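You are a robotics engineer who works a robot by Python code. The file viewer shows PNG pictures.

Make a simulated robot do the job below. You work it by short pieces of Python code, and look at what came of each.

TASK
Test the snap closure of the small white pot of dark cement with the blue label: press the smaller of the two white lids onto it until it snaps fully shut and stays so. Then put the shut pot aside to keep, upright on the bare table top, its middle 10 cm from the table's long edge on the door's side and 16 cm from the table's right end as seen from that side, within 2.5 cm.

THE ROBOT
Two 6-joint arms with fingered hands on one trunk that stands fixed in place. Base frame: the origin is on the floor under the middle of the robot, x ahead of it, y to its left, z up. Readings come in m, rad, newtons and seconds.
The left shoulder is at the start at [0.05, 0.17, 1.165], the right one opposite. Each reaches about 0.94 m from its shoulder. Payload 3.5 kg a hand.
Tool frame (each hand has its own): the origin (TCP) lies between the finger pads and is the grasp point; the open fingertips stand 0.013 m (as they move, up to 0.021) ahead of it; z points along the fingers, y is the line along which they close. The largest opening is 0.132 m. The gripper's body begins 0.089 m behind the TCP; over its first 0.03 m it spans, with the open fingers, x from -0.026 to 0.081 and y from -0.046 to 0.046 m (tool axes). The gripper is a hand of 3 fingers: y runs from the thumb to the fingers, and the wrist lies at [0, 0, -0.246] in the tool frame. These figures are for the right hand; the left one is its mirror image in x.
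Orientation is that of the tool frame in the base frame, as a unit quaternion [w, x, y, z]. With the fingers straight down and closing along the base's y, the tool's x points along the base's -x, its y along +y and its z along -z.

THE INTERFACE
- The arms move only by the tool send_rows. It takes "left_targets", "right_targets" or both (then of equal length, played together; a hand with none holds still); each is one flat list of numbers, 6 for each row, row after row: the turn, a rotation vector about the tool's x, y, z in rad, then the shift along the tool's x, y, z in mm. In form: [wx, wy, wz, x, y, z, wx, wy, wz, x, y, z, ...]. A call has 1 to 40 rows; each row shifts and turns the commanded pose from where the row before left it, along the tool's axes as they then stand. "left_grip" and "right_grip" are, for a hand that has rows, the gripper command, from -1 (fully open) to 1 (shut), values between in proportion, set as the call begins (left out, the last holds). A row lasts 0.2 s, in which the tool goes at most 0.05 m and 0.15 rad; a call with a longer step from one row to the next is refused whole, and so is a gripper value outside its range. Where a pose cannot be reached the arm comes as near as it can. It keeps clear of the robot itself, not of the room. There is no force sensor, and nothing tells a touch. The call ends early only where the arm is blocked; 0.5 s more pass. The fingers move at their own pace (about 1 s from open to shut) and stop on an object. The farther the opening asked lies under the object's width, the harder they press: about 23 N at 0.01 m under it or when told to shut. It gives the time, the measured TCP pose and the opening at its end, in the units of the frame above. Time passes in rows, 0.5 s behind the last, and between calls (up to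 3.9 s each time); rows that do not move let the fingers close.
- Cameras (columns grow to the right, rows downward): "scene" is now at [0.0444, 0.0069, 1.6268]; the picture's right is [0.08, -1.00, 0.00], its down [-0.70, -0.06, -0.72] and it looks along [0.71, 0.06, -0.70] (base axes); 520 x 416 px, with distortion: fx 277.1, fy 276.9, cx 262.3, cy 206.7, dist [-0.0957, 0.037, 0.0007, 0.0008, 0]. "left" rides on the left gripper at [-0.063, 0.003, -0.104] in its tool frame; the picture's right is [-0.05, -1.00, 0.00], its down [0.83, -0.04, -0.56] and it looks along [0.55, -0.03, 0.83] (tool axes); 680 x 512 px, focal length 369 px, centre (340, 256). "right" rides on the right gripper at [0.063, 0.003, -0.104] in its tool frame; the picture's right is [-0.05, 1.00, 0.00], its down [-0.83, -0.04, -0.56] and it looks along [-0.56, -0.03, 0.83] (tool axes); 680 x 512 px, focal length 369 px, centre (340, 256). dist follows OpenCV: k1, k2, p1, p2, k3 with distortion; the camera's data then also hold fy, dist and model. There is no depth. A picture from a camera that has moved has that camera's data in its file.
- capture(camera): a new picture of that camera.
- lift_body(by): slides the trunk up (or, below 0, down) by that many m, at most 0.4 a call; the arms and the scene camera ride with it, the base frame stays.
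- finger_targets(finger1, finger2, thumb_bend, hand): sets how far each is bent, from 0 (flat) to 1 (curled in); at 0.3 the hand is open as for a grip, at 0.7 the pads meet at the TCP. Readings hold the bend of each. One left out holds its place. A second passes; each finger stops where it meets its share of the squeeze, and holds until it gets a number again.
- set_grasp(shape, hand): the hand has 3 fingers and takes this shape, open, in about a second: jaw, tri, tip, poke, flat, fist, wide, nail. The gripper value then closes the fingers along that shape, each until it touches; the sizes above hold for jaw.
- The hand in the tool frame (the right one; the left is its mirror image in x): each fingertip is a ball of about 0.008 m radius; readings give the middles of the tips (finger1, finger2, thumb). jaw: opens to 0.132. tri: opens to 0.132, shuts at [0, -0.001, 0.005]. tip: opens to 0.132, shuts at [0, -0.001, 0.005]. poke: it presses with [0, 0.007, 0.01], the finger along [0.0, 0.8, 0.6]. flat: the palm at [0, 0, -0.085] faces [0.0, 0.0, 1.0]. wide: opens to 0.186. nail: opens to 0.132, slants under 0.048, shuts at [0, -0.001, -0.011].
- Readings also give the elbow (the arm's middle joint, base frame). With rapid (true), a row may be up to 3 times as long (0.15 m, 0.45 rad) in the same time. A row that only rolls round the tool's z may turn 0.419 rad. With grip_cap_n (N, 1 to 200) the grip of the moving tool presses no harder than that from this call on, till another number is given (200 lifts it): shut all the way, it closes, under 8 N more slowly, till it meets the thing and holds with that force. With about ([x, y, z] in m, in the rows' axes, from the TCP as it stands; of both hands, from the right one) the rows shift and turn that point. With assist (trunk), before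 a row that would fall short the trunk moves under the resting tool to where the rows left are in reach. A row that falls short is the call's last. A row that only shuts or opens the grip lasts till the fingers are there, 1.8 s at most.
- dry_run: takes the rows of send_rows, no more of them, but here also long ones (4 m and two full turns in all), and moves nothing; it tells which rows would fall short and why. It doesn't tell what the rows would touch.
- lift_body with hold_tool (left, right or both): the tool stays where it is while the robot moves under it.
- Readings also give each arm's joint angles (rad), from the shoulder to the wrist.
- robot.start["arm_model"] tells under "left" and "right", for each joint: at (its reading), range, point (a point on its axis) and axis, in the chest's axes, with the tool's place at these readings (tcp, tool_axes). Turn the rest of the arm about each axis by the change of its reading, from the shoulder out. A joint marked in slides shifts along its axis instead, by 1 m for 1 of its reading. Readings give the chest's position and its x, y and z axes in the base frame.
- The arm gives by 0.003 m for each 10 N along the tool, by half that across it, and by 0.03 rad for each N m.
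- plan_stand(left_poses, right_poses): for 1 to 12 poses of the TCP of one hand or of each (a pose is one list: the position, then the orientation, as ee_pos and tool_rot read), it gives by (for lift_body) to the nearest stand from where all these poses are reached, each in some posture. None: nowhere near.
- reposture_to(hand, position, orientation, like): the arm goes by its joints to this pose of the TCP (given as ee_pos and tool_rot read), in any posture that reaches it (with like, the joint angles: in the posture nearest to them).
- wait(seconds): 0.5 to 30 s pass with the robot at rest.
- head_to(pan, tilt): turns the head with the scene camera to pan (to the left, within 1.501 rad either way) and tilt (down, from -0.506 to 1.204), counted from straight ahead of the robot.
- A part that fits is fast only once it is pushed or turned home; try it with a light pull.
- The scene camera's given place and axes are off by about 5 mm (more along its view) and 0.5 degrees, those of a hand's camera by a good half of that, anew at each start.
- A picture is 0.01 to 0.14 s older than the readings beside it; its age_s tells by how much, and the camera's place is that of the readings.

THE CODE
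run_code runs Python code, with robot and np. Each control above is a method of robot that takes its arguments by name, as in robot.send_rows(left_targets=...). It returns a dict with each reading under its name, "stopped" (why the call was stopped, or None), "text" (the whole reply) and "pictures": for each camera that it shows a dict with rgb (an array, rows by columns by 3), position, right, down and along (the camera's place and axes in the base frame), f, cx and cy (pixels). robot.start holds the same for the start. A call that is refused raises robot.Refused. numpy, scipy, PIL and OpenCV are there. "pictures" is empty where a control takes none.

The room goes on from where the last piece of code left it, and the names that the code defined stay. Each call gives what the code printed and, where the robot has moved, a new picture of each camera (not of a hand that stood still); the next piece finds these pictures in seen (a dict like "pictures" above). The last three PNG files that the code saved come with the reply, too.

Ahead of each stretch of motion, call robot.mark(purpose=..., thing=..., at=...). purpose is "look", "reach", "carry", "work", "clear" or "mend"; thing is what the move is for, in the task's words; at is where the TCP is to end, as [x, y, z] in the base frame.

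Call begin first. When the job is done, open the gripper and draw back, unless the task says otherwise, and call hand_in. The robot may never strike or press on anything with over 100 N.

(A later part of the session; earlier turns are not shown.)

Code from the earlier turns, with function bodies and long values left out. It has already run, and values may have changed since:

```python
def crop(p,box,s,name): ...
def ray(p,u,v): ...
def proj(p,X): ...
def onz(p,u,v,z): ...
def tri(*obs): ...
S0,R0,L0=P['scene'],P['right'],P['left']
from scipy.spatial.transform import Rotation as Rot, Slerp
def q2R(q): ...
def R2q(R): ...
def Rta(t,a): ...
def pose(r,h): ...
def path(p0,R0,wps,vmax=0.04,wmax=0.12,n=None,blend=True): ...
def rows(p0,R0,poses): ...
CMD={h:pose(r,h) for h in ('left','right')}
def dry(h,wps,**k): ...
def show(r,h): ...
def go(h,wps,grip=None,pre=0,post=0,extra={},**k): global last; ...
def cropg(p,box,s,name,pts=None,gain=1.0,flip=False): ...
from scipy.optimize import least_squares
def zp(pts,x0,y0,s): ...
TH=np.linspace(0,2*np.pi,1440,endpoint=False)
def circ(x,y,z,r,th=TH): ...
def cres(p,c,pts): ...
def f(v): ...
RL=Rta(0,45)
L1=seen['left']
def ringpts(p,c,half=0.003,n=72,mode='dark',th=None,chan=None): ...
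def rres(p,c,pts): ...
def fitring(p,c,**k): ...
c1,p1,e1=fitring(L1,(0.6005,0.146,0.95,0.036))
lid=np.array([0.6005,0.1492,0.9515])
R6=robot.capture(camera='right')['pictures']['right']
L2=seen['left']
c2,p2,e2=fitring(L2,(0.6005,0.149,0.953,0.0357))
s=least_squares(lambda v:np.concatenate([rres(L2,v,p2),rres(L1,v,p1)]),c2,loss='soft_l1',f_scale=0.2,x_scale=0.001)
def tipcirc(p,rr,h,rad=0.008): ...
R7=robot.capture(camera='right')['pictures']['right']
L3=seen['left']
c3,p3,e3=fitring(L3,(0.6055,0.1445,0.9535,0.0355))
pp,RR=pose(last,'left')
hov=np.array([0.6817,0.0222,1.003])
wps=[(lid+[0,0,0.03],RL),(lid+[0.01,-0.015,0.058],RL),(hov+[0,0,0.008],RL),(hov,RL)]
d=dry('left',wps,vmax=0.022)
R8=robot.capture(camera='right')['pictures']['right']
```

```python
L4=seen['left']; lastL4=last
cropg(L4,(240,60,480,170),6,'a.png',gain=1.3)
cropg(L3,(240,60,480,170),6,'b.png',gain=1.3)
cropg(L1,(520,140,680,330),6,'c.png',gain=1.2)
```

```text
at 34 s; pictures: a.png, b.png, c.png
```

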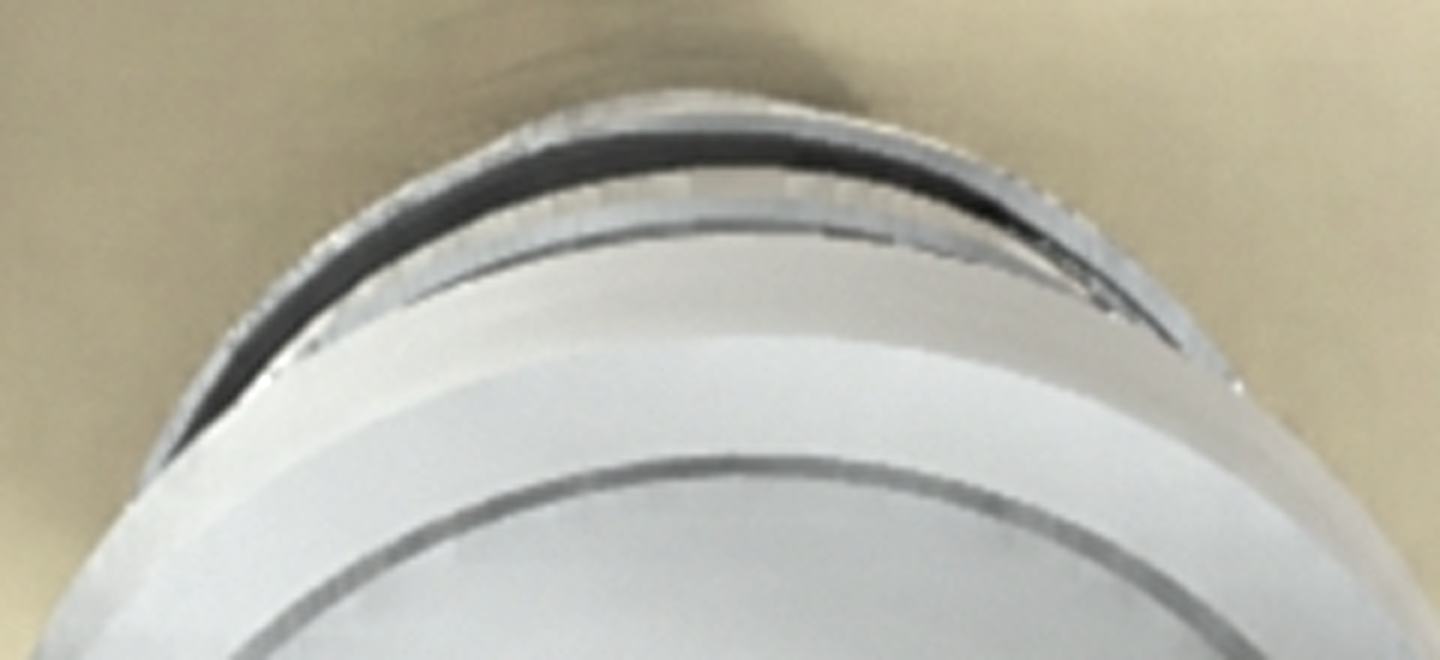

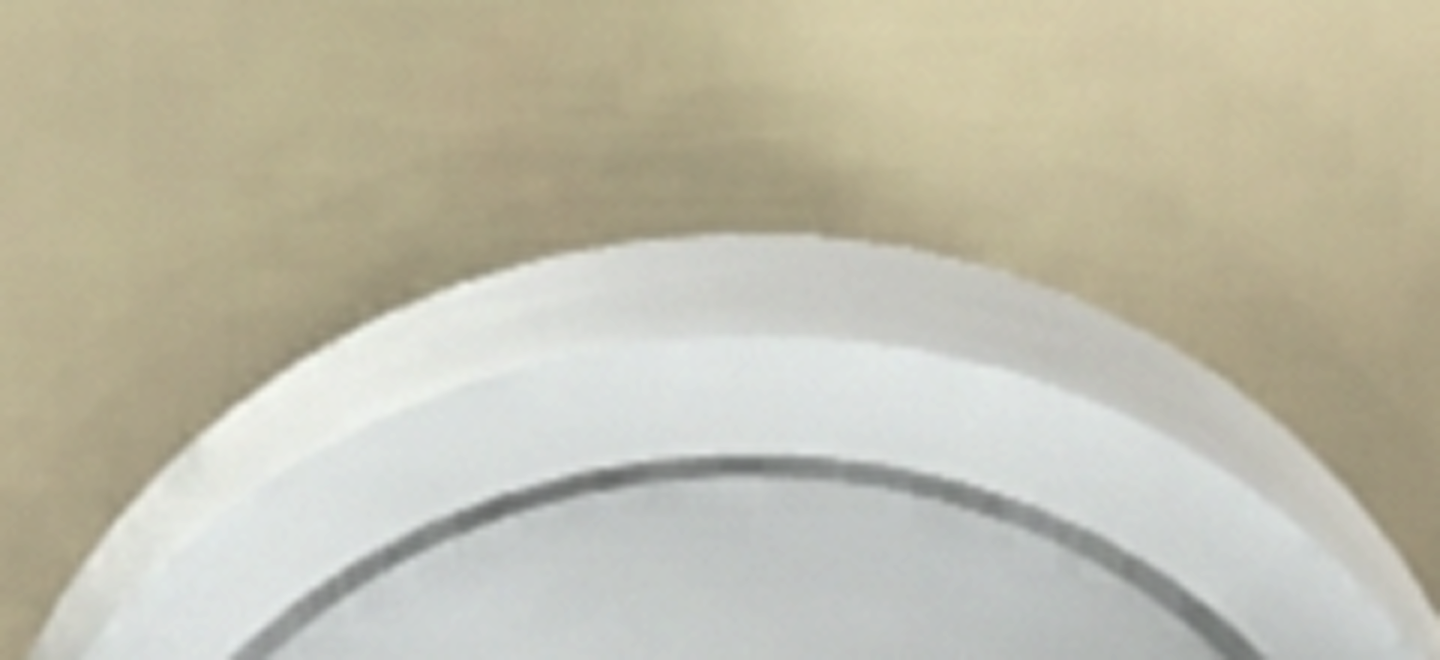

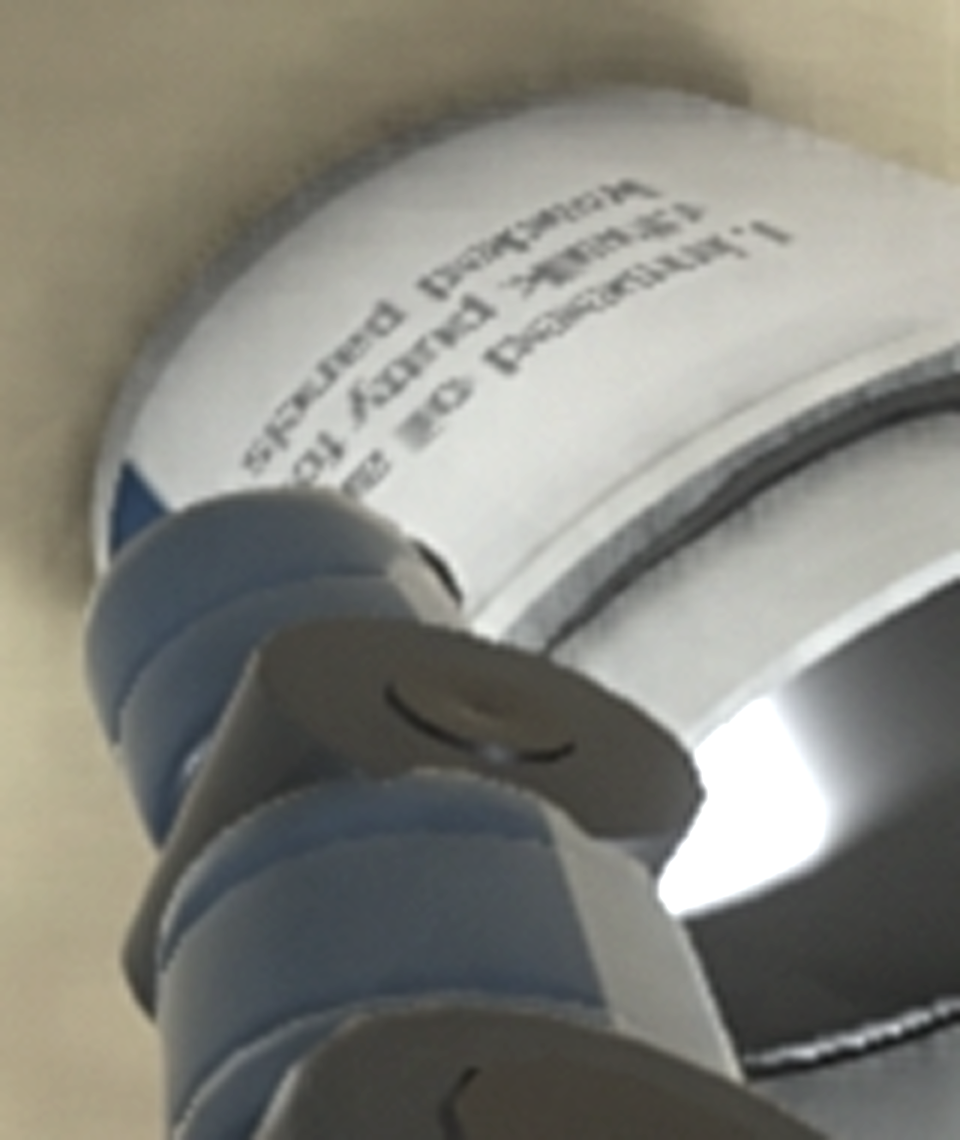

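```python
lip4=zp([(40,645),(110,525),(200,438),(300,360),(420,298),(580,248),(760,233),(920,250),(1060,290),(1200,365),(1320,470),(1410,585)],240,60,6)
rimo4=zp([(340,328),(420,270),(520,228),(620,203),(730,195),(850,203),(960,235),(1040,272)],240,60,6)
ledge4=zp([(135,495),(175,415),(240,322),(330,235),(420,178),(520,133),(860,108),(960,148),(1060,205),(1160,290),(1235,380)],240,60,6)
cL,pL,eL=fitring(L4,(0.685,0.017,1.0054,0.0357)); print('ring',cL,eL)
def fx(p,pts,z,r,c=(0.686,0.016)):
    s=least_squares(lambda v:rres(p,(v[0],v[1],z,r if r else v[2]),pts),[c[0],c[1],0.04],x_scale=.001); return s.x,round(float(np.sqrt(np.mean(s.fun**2))),2)
print('lip free',fx(L4,lip4,0.9955,None)); 
for r_ in (0.0425,0.0433,0.044): print('lip',r_,fx(L4,lip4,0.9955,r_))
print('rim',fx(L4,rimo4,0.978,0.0388),fx(L4,rimo4,0.978,None))
print('ledge',fx(L4,ledge4,0.9615,0.0409),fx(L4,ledge4,0.9615,None))
# L1: pot base, ledge, rim
b1=zp([(97,560),(95,470),(130,370),(230,250),(350,160),(500,103),(620,86)],520,140,6)
r1=zp([(695,725),(780,655),(870,595),(955,550)],520,140,6)
l1=zp([(500,635),(600,535),(750,438),(900,362)],520,140,6)
s=least_squares(lambda v:np.concatenate([rres(L1,(v[0],v[1],v[2],0.0336),b1),rres(L1,(v[0],v[1],v[2]+0.0764,0.0388),r1),rres(L1,(v[0],v[1],v[2]+0.0618,0.0409),l1)]),[.686,.016,.901],x_scale=.001); print('L1 pot',s.x,s.fun.round(1))
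```

```text
ring [0.6872 0.0158 1.0054 0.0356] 0.3349569207973866
lip free (array([0.6872, 0.016 , 0.0436]), 0.08)
lip 0.0425 (array([0.6881, 0.017 , 0.04  ]), 0.22)
lip 0.0433 (array([0.6875, 0.0163, 0.04  ]), 0.1)
lip 0.044 (array([0.6869, 0.0157, 0.04  ]), 0.11)
rim (array([0.6896, 0.0186, 0.04  ]), 0.09) (array([0.6901, 0.0192, 0.038 ]), 0.08)
ledge (array([0.6898, 0.0192, 0.04  ]), 0.3) (array([0.6889, 0.018 , 0.0421]), 0.17)
L1 pot [0.6876 0.0202 0.906 ] [ 0.1  0.2  0.3 -0.3 -0.1 -0.2  0.3 -0.1  0.1  0.2  0.1 -0.4  0.1 -0.1
  0.2]
at 34 s; pictures: none, as the robot has not moved
```

```python
RL2=RL@Rot.from_rotvec([-0.015,0,0]).as_matrix()
t1=CMD['left'][0]+[0.0013,0.0019,-0.0135]
go('left',[(t1,RL2)],n=3)
R9=robot.capture(camera='right')['pictures']['right']
cropg(R9,(215,200,475,370),5,'b.png',gain=1.3,flip=True)
```

```text
left stopped None t 35.2 pos [0.6822 0.0245 0.9905] err mm [-0.8  0.4  1. ] rot err [ 0.0037  0.0018 -0.0014] w 0.0726 q [-0.23, 1.681, 0.0, 0.237, -0.009, -1.695, 2.585] chest [0.001, -0.0011, 1.1638]
at 35 s; pictures: scene, left, b.png
```

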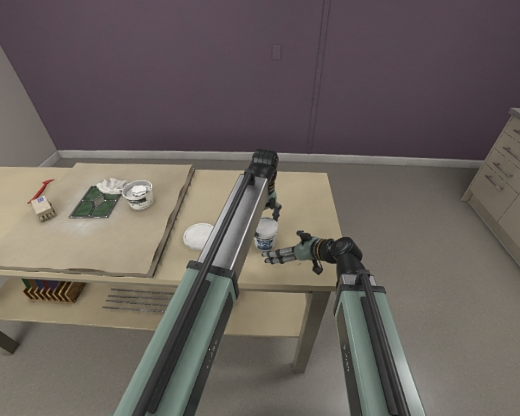

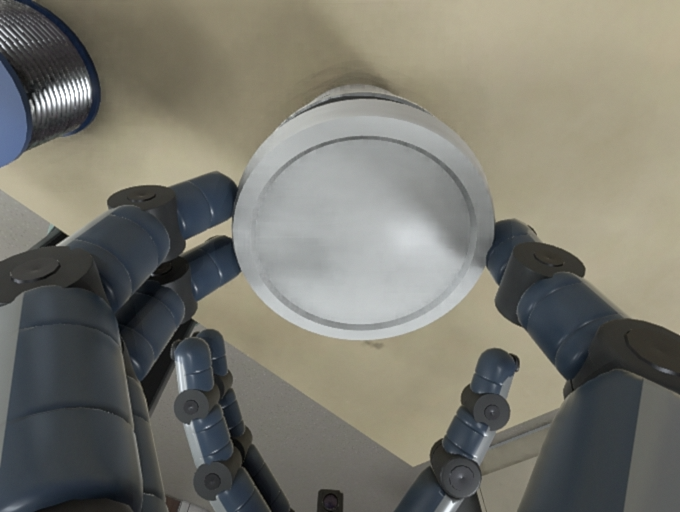

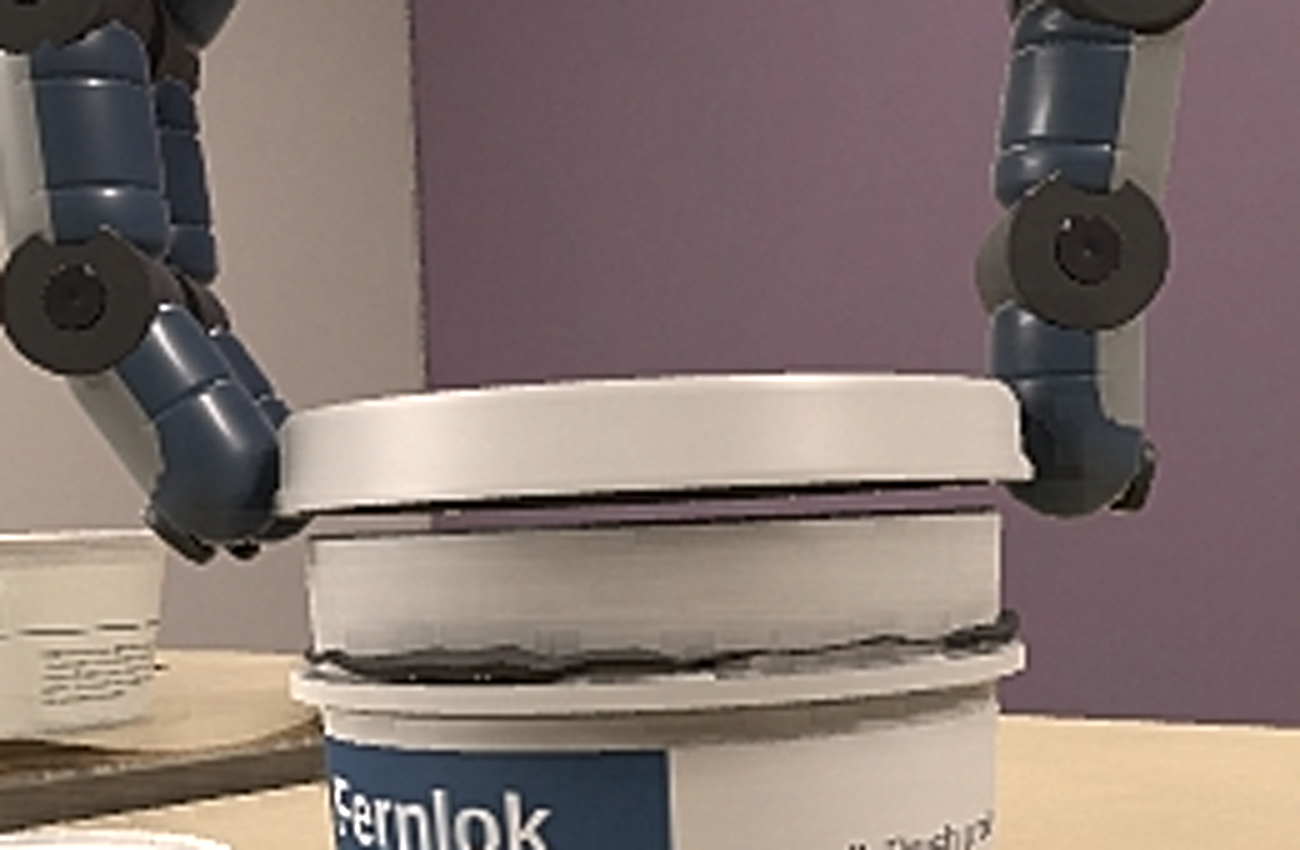

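```python
t2=CMD['left'][0]+[0.0005,0.0007,-0.0105]
go('left',[(t2,RL2)],n=4)
R10=robot.capture(camera='right')['pictures']['right']
cropg(R10,(215,200,475,370),5,'b.png',gain=1.3,flip=True)
print(last['left_fingertips'])
```

```text
left stopped None t 36.7 pos [0.6823 0.0255 0.9807] err mm [-1.2  0.7  1.7] rot err [-0.0007  0.0022 -0.0013] w 0.0726 q [-0.227, 1.665, 0.0, 0.236, -0.009, -1.679, 2.581] chest [0.0009, -0.0012, 1.1638]
[[-0.012, 0.0402, 0.005], [0.0121, 0.0404, 0.0057], [-0.0004, -0.055, 0.0045]]
at 37 s; pictures: scene, left, b.png
```

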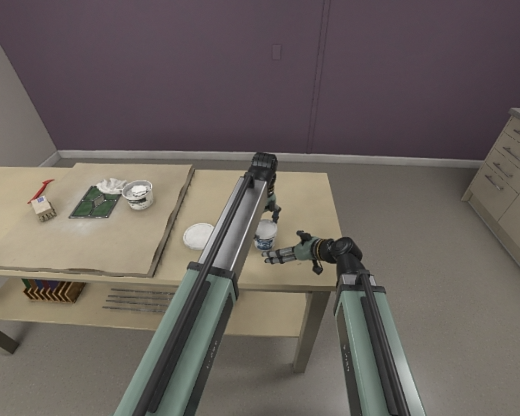

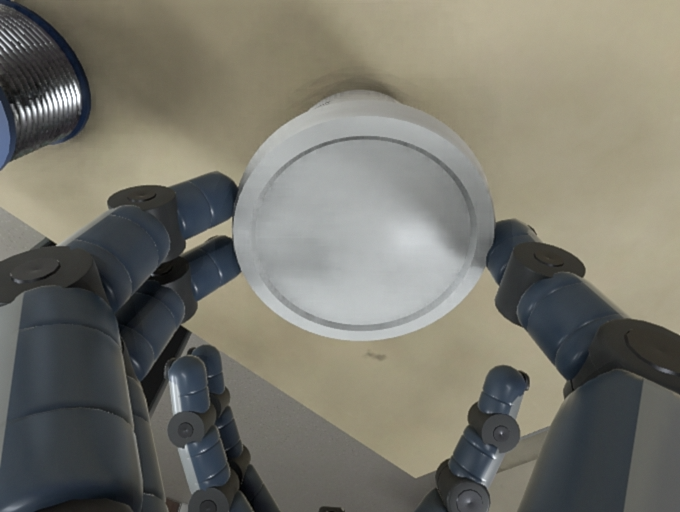

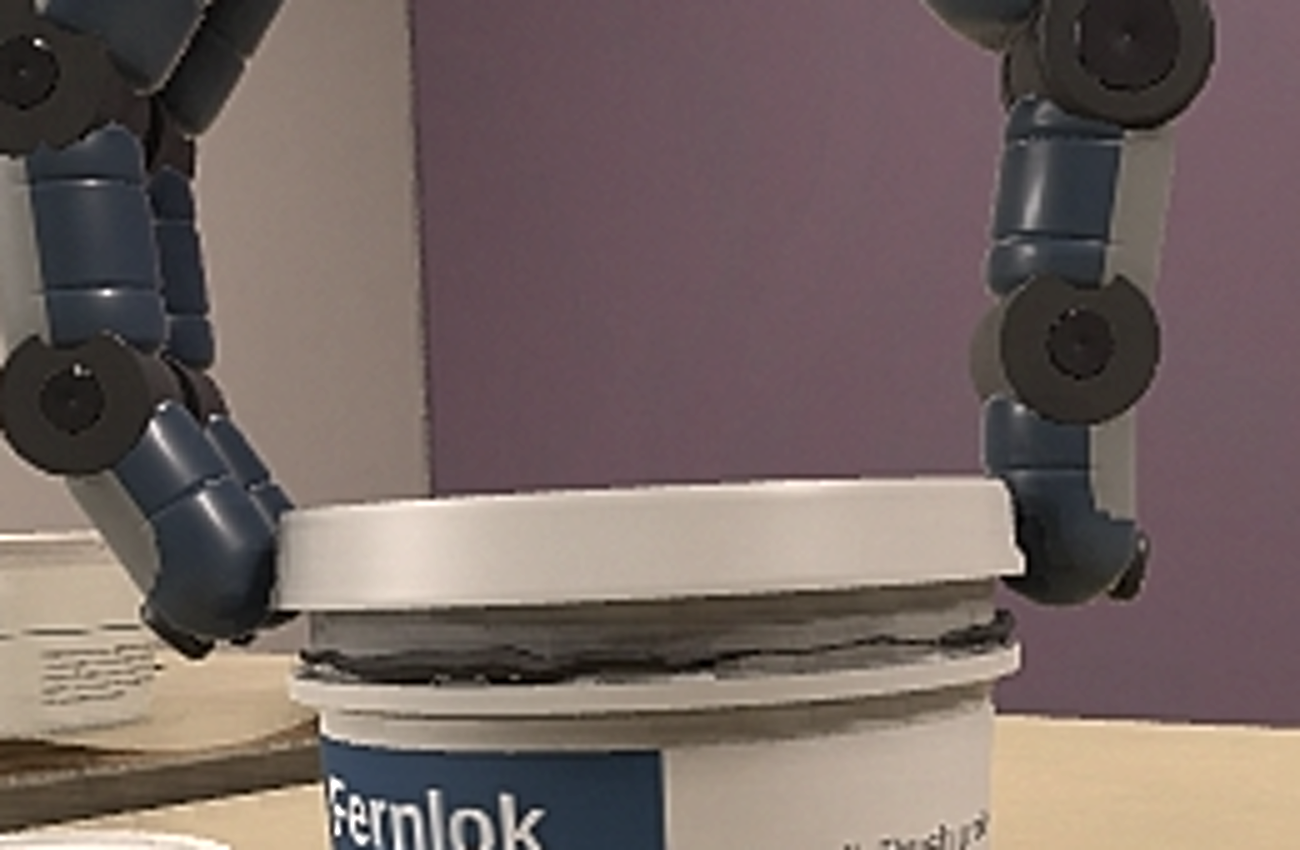

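```python
t3=CMD['left'][0]+[0,0,-0.006]
robot.mark(purpose="work",thing="the smaller white lid: press it home on the pot",at=list(map(float,t3)))
go('left',[(t3,RL2)],n=4)
R11=robot.capture(camera='right')['pictures']['right']
cropg(R11,(215,200,475,370),5,'b.png',gain=1.3,flip=True)
print(last['left_fingertips'])
```

```text
left stopped None t 37.6 pos [0.6822 0.025  0.9779] err mm [-1.3  0.2  4.9] rot err [ 0.0026 -0.0008 -0.0014] w 0.0719 q [-0.229, 1.663, 0.0, 0.236, -0.01, -1.676, 2.583] chest [0.0002, -0.0003, 1.1645]
[[-0.0123, 0.0392, 0.0049], [0.0121, 0.0404, 0.0057], [0.0005, -0.056, 0.0027]]
at 38 s; pictures: scene, b.png
```

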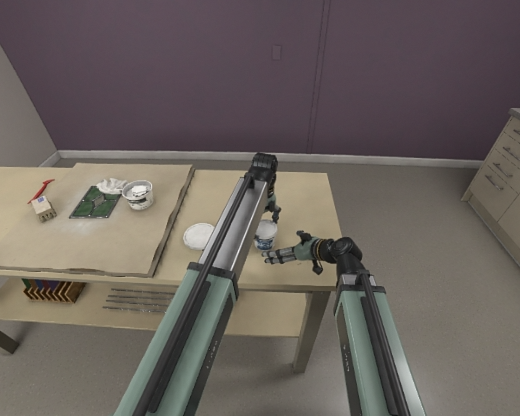

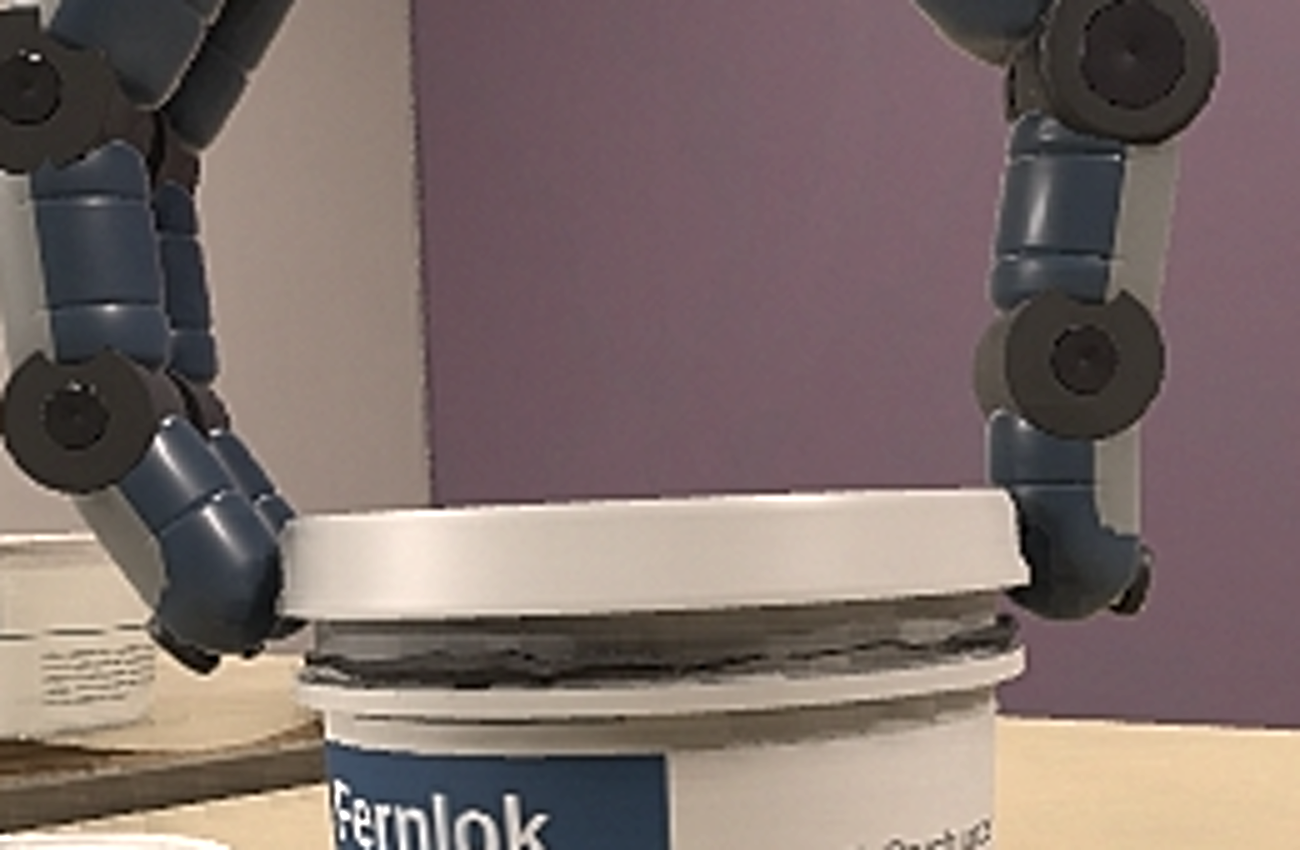

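```python
ctr=np.array([0.6885,0.0180])
up=np.array([ctr[0]-0.003,ctr[1]+0.003,1.003])
robot.mark(purpose="reach",thing="the top of the smaller white lid",at=[0.6885,0.018,0.995])
go('left',[(CMD['left'][0]+[0,0,0.004],RL)],n=1,post=0,grip=-0.7,extra={'grip_cap_n':200}) if False else None
ps=[(CMD['left'][0]+[0,0,0.003],RL2),(CMD['left'][0]+[0,0,0.004],RL2)]
ps+=path(*ps[-1],[(np.array([ctr[0],ctr[1],1.002]),RL)],n=4)
last=robot.send_rows(left_targets=rows(*CMD['left'],ps),left_grip=-0.75,grip_cap_n=200); CMD['left']=ps[-1]; show(last,'left')
R12=robot.capture(camera='right')['pictures']['right']
cropg(R12,(215,200,475,370),5,'b.png',gain=1.3,flip=True)
```

```text
left stopped None t 39.2 pos [0.6882 0.0179 1.0023] err mm [-0.3 -0.1  0.3] rot err [ 0.0055  0.0023 -0.0014] w 0.1157 q [-0.234, 1.7, 0.0, 0.243, -0.003, -1.702, 2.59] chest [-0.0003, -0.0007, 1.1633]
at 39 s; pictures: scene, left, b.png
```

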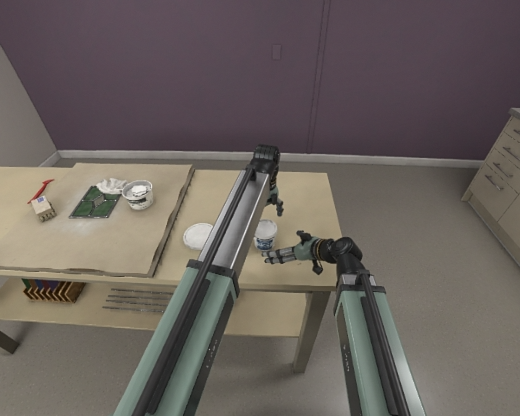

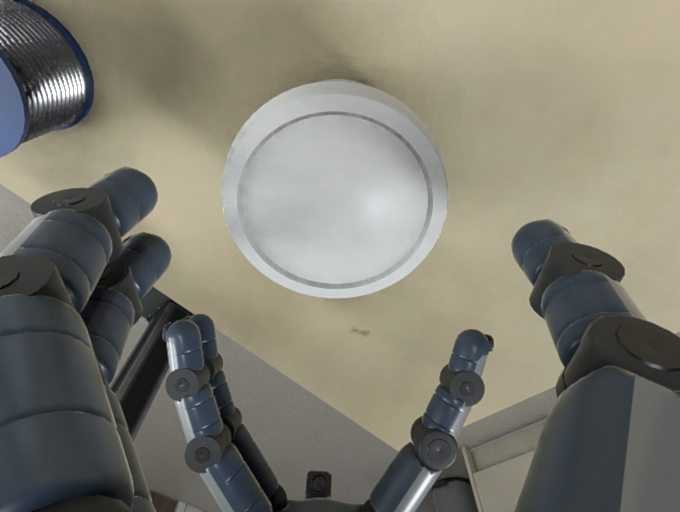

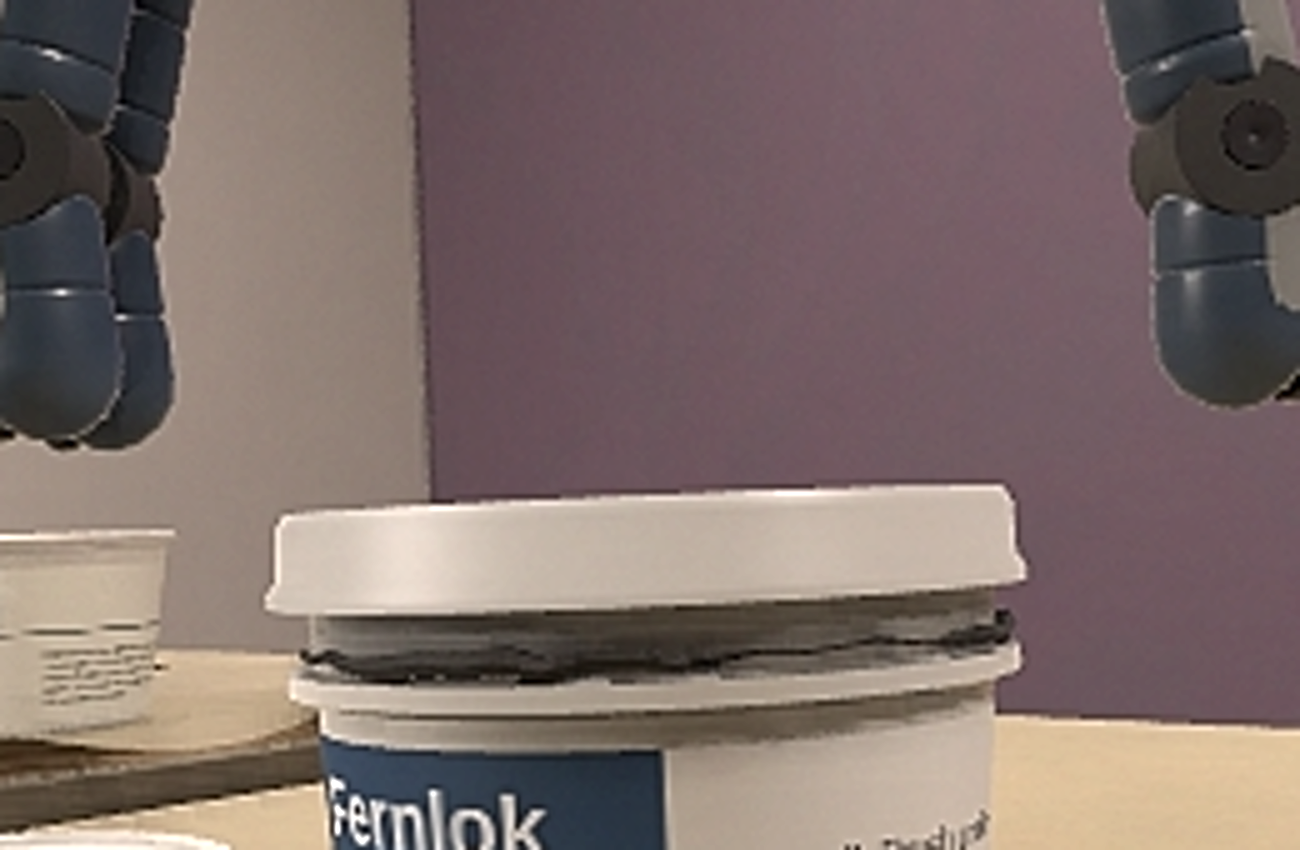

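```python
t4=np.array([ctr[0],ctr[1],0.9795])
robot.mark(purpose="work",thing="the smaller white lid: press it till it snaps shut",at=list(map(float,t4)))
go('left',[(t4,RL)],n=8,pre=2,grip=0.3)
print(last['left_fingertips'],last['left_bend'])
R13=robot.capture(camera='right')['pictures']['right']
cropg(R13,(215,200,475,370),5,'b.png',gain=1.3,flip=True)
```

```text
left stopped None t 42.8 pos [0.6871 0.0194 0.9946] err mm [-1.4  1.4 15.1] rot err [ 0.0041 -0.0048 -0.0014] w 0.047 q [-0.234, 1.684, 0.0, 0.241, -0.003, -1.682, 2.588] chest [-0.0023, -0.0006, 1.165]
[[-0.0117, 0.0301, 0.0046], [0.0117, 0.0312, 0.0054], [0.0006, -0.033, 0.0032]] [0.57, 0.56, 0.56]
at 43 s; pictures: scene, left, b.png
```

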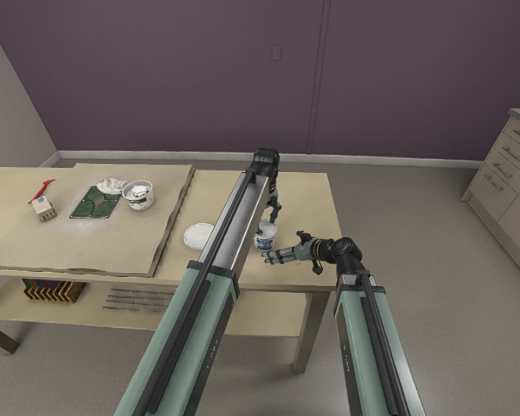

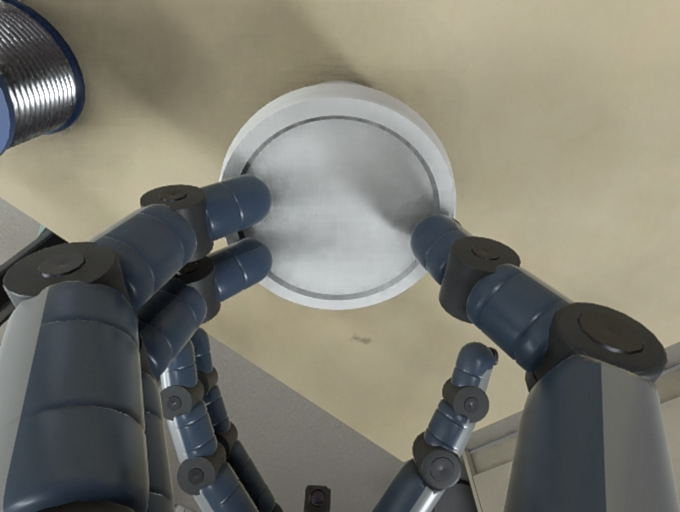

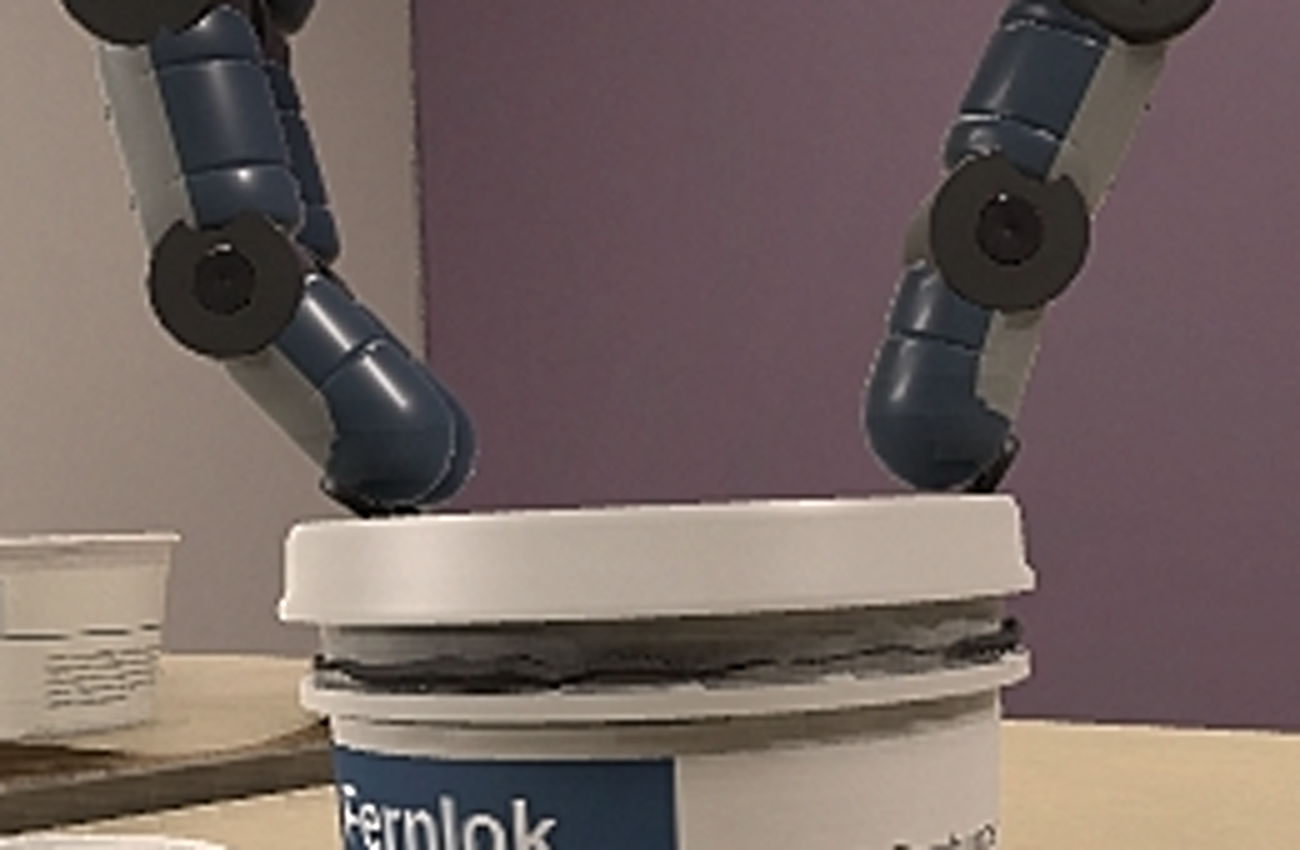

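```python
def colprof(p,u0,u1,v0,v1): return p['rgb'][v0:v1,u0:u1].astype(float).mean(1)
t5=t4+[0,0,-0.005]
go('left',[(t5,RL)],n=3,post=1)
print(last['left_fingertips'],last['left_bend'])
R14=robot.capture(camera='right')['pictures']['right']
cropg(R14,(215,200,475,370),5,'b.png',gain=1.3,flip=True)
def edges(p,u):
    g=p['rgb'][:,u-4:u+5].astype(float).mean((1,2)); d=np.gradient(g); o=[]
    for v in range(205,285):
        if abs(d[v])>5 and abs(d[v])>=abs(d[v-1]) and abs(d[v])>abs(d[v+1]):
            a,b,c=np.abs(d[v-1:v+2]); o.append((round(v+0.5*(a-c)/(a-2*b+c),2),int(d[v])))
    return o
for n,p in (('R8',R8),('R9',R9),('R10',R10),('R11',R11),('R12',R12),('R13',R13),('R14',R14)): print(n,[ (float(a),b) for a,b in edges(p,355)])
```

```text
left stopped None t 43.7 pos [0.6872 0.0193 0.9949] err mm [-1.3  1.3 20.4] rot err [ 0.0041 -0.0048 -0.0014] w 0.0452 q [-0.234, 1.684, 0.0, 0.243, -0.003, -1.684, 2.588] chest [-0.0025, -0.0004, 1.1645]
[[-0.0117, 0.0301, 0.0046], [0.0117, 0.0312, 0.0054], [-0.0005, -0.0321, 0.0038]] [0.57, 0.56, 0.56]
R8 [(219.21, 34), (225.04, -13), (227.11, 43), (233.41, -29), (237.4, 17), (239.47, 21), (263.2, 19), (265.17, -44)]
R9 [(219.26, 35), (224.96, -11), (227.18, 42), (232.99, -34), (239.52, 20), (263.45, -25), (264.5, 24), (268.41, -32), (271.05, 67)]
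R10 [(219.21, 32), (225.01, -10), (227.13, 39), (233.17, -31), (237.9, 8), (245.94, 5), (249.39, 42), (271.62, -47)]
R11 [(218.48, 34), (224.2, -11), (226.24, 45), (231.85, -36), (236.72, 11), (241.01, 6), (246.79, 49), (267.08, 7), (269.23, -50)]
R12 [(219.16, 33), (225.13, -15), (227.04, 43), (233.63, -36), (237.45, 7), (247.66, 45), (270.08, -49)]
R13 [(217.53, 28), (225.31, 38), (230.91, -27), (232.66, -22), (235.36, 7), (245.61, 44), (267.87, -47)]
R14 [(216.41, 35), (222.06, -10), (224.22, 41), (230.03, -39), (235.51, 7), (244.41, 56), (266.59, -51)]
at 44 s; pictures: scene, b.png
```

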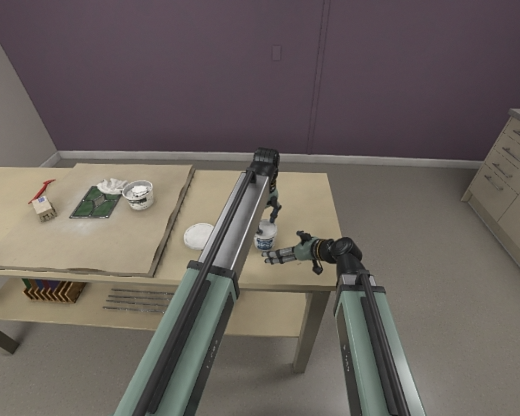

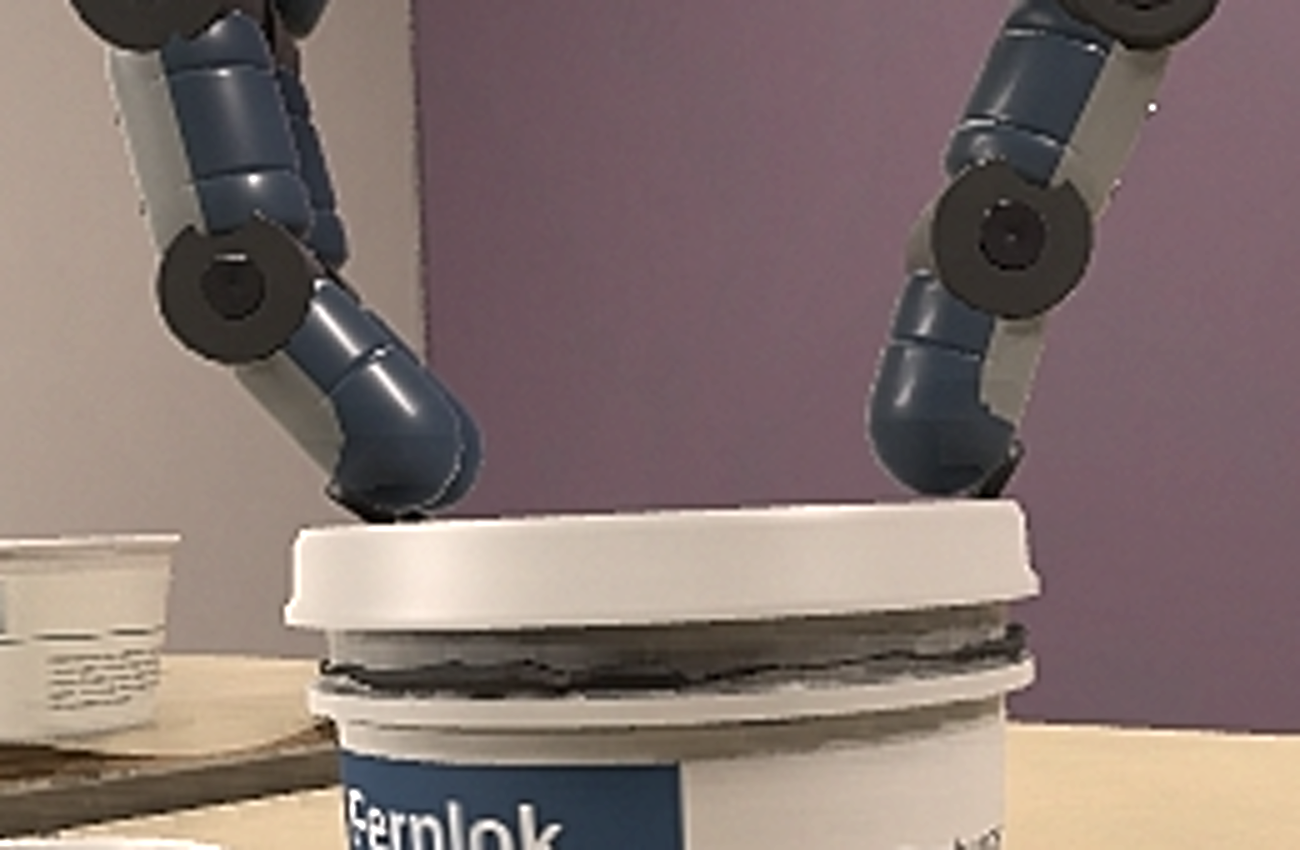

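```python
gz=np.array([0.6880,0.0182,0.9795])
robot.mark(purpose="reach",thing="the skirt of the shut pot's lid",at=list(map(float,gz)))
go('left',[(np.array([ctr[0],ctr[1],1.000]),RL)],n=4)
go('left',[(gz,RL)],n=4,pre=2,grip=-0.62)
R15=robot.capture(camera='right')['pictures']['right']
cropg(R15,(215,200,475,370),5,'b.png',gain=1.3,flip=True)
print([ (float(a),b) for a,b in edges(R15,355)])
```

```text
left stopped None t 45.2 pos [0.6877 0.0189 1.0014] err mm [-0.8  0.9  1.4] rot err [ 0.0037  0.0015 -0.0014] w 0.0463 q [-0.234, 1.696, 0.0, 0.241, -0.003, -1.7, 2.588] chest [0.0001, -0.0002, 1.1632]
left stopped None t 47.7 pos [0.6874 0.0197 0.9803] err mm [-0.6  1.5  0.8] rot err [ 0.0037  0.0015 -0.0014] w 0.106 q [-0.234, 1.665, 0.0, 0.239, -0.003, -1.669, 2.588] chest [0.0001, -0.0002, 1.1633]
[(219.02, 32), (226.87, 38), (233.35, -37), (237.29, 8), (247.61, 45), (269.94, -49)]
at 48 s; pictures: scene, left, b.png
```

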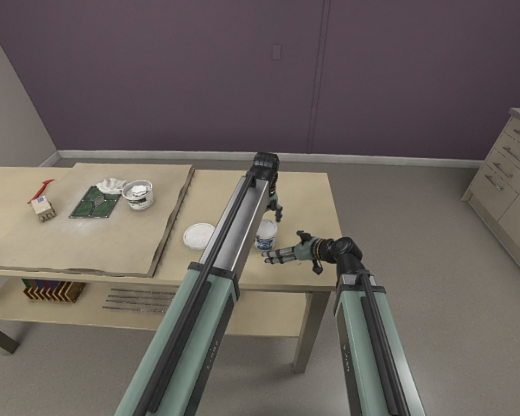

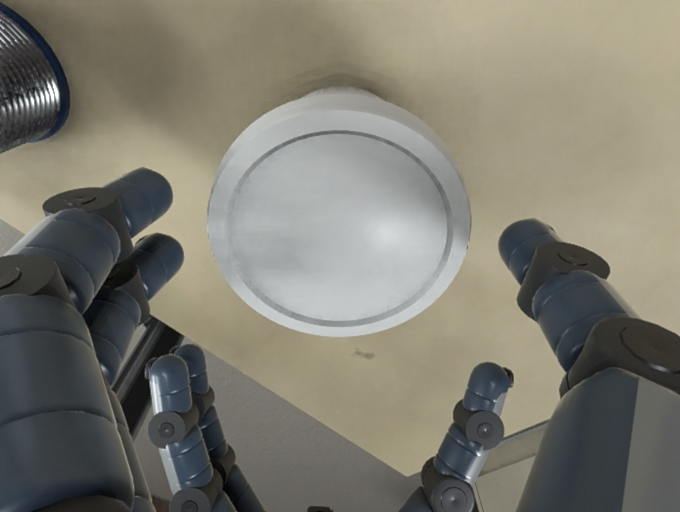

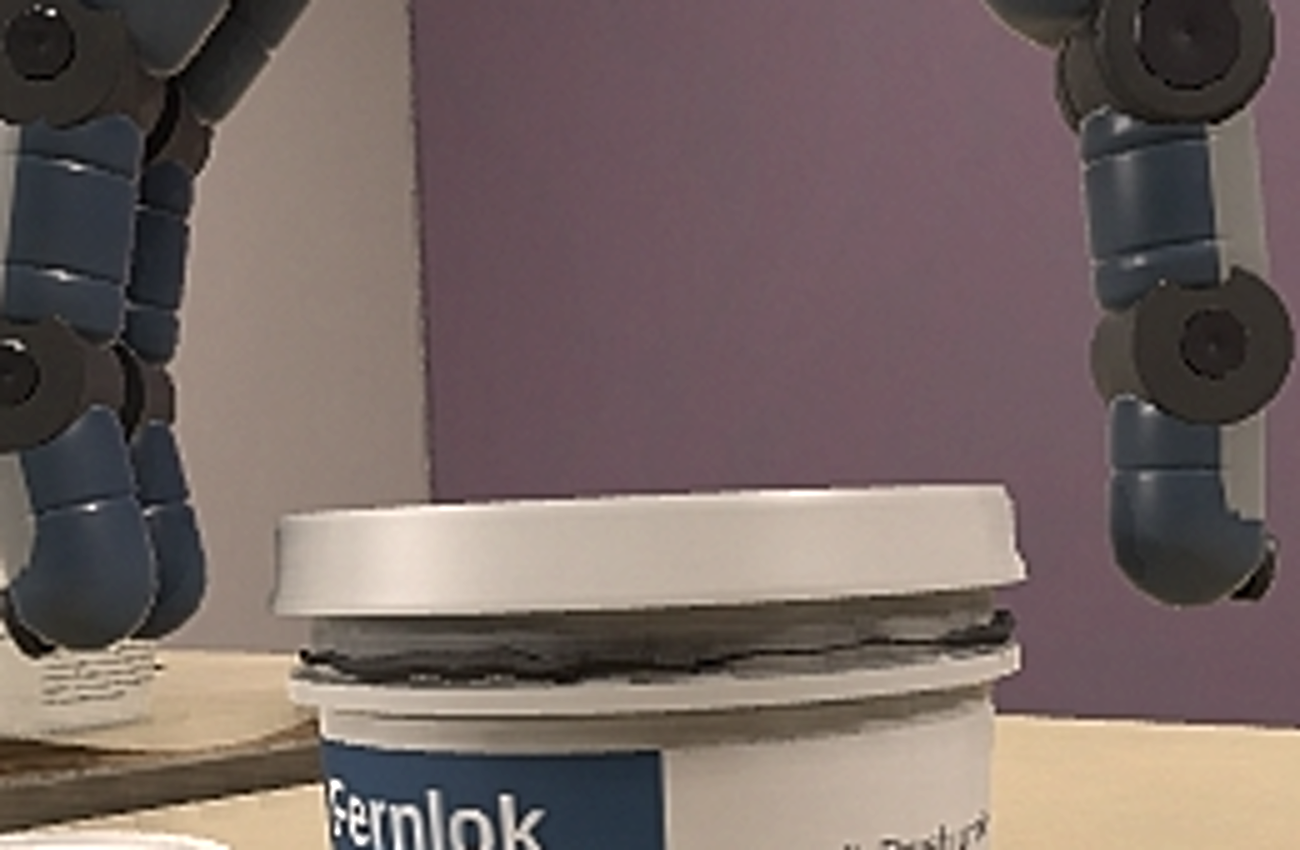

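```python
tl=gz+[0,0,0.008]
robot.mark(purpose="work",thing="the lid: a light pull to test that it stays shut",at=list(map(float,tl)))
go('left',[(tl,RL)],n=4,pre=4,grip=1,extra={'grip_cap_n':18})
print(last['left_fingertips'])
R16=robot.capture(camera='right')['pictures']['right']
cropg(R16,(215,90,475,320),4,'b.png',gain=1.3,flip=True)
print([ (float(a),b) for a,b in edges(R16,355)])
```

```text
left stopped None t 51.2 pos [0.6876 0.0188 0.9864] err mm [-0.4  0.6 -1.1] rot err [ 0.0037  0.0015 -0.0014] w 0.0776 q [-0.234, 1.677, 0.0, 0.239, -0.003, -1.679, 2.59] chest [0.0003, -0.0002, 1.1633]
[[-0.0122, 0.0462, 0.0052], [0.0121, 0.0461, 0.0053], [-0.0005, -0.0499, 0.0029]]
[(233.42, 33), (241.59, 44), (247.49, -30), (251.73, 6), (262.4, 48), (284.5, -45)]
at 51 s; pictures: scene, left, b.png
```

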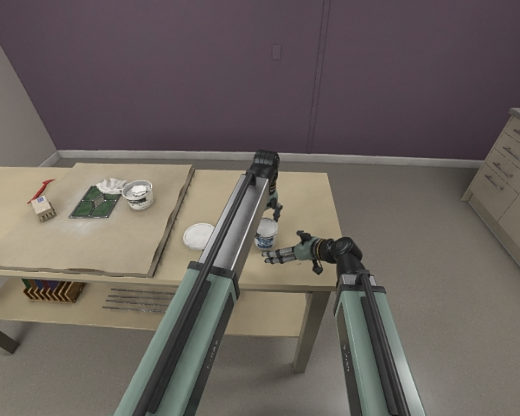

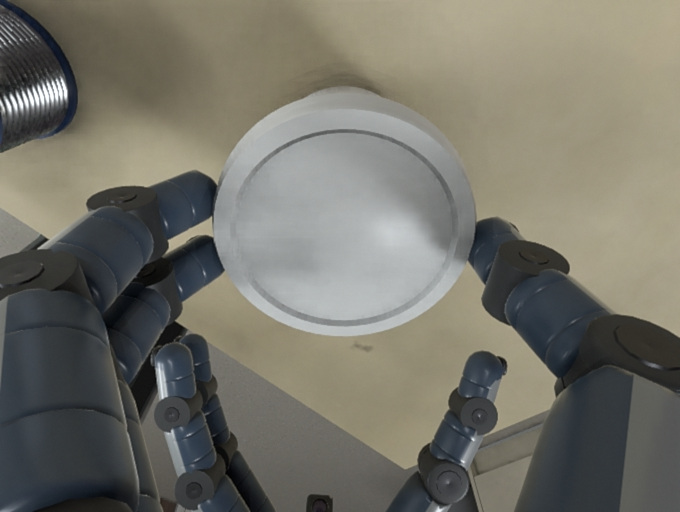

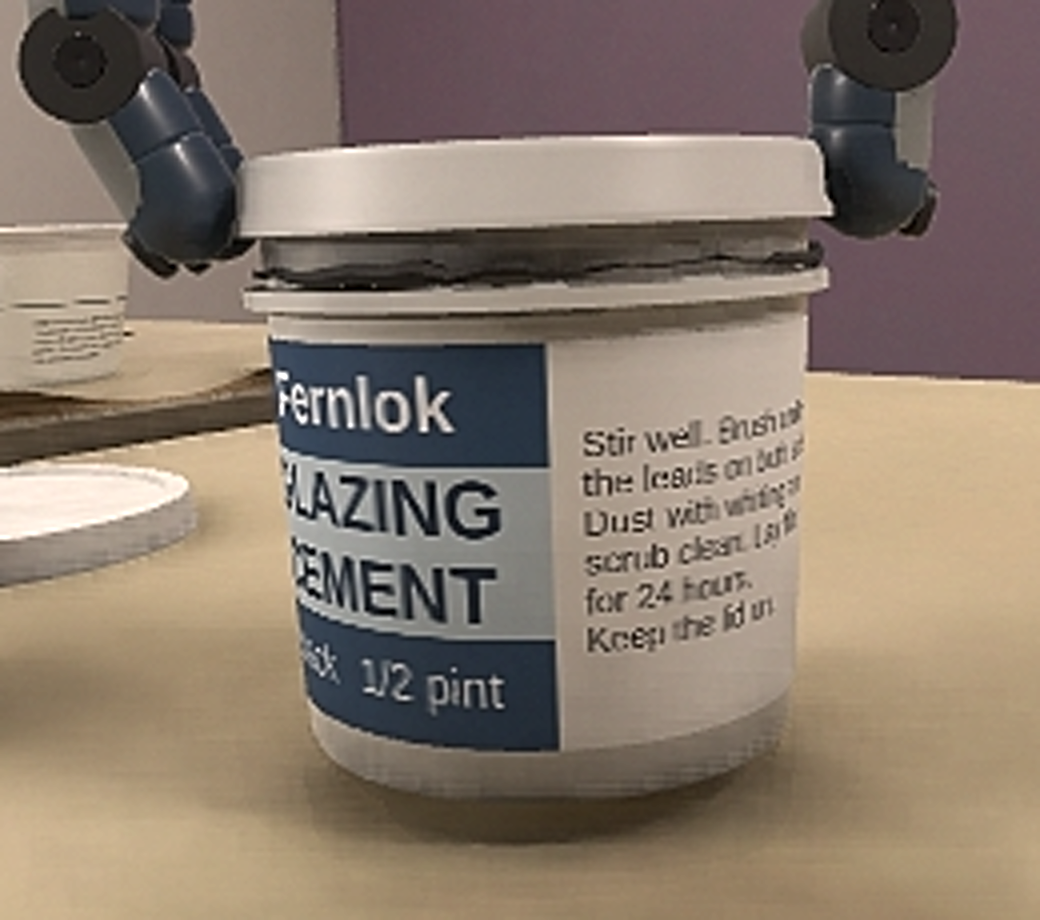

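```python
L7=seen['left']
print('corner L',onz(L7,406,469.5,0.901),'edge',onz(L7,200,336,0.901),onz(L1,60,73,0.901),onz(L1,280,262,0.901),'end',onz(L7,540,416,0.901))
print('corner R0',onz(R0,305.5,75.5,0.899),onz(R0,322,260,0.899),onz(R0,600,58,0.899))
cL,pL,eL=fitring(L7,(0.688,0.018,0.988,0.0356)); pp,RR=pose(last,'left'); print(cL,eL,cL[:3]-pp)
away=np.array([0.55,-0.30,1.09])
robot.mark(purpose="clear",thing="the right hand, from over the pot's keeping spot",at=list(map(float,away)))
wps=[(away,Rta(15,35))]
d=dry('right',wps)
if 'every row' in d['text']: go('right',wps)
```

```text
corner L [ 0.5232 -0.2613  0.901 ] edge [ 0.5242 -0.0115  0.901 ] [0.5229 0.2649 0.901 ] [0.5207 0.1162 0.901 ] end [ 0.6629 -0.265   0.901 ]
corner R0 [ 0.5223 -0.2611  0.899 ] [ 0.7189 -0.2625  0.899 ] [ 0.5221 -0.0086  0.899 ]
[0.6893 0.0186 0.988  0.0351] 0.308035651550697 [ 0.0017 -0.0002  0.0016]
12 rows; every row is in reach
right fingertips at the last pose, as now bent (base frame): [[0.499, -0.246, 1.083], [0.517, -0.232, 1.089], [0.593, -0.362, 1.087]]
right stopped None t 54.7 pos [ 0.5496 -0.2994  1.0907] err mm [-0.4  0.6  0.7] rot err [-0.0038  0.0041 -0.0006] w 0.1319 q [0.353, 1.902, 0.0, 0.084, 0.213, -1.747, -2.478] chest [0.0003, -0.0004, 1.1633]
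at 55 s; pictures: scene, right
```

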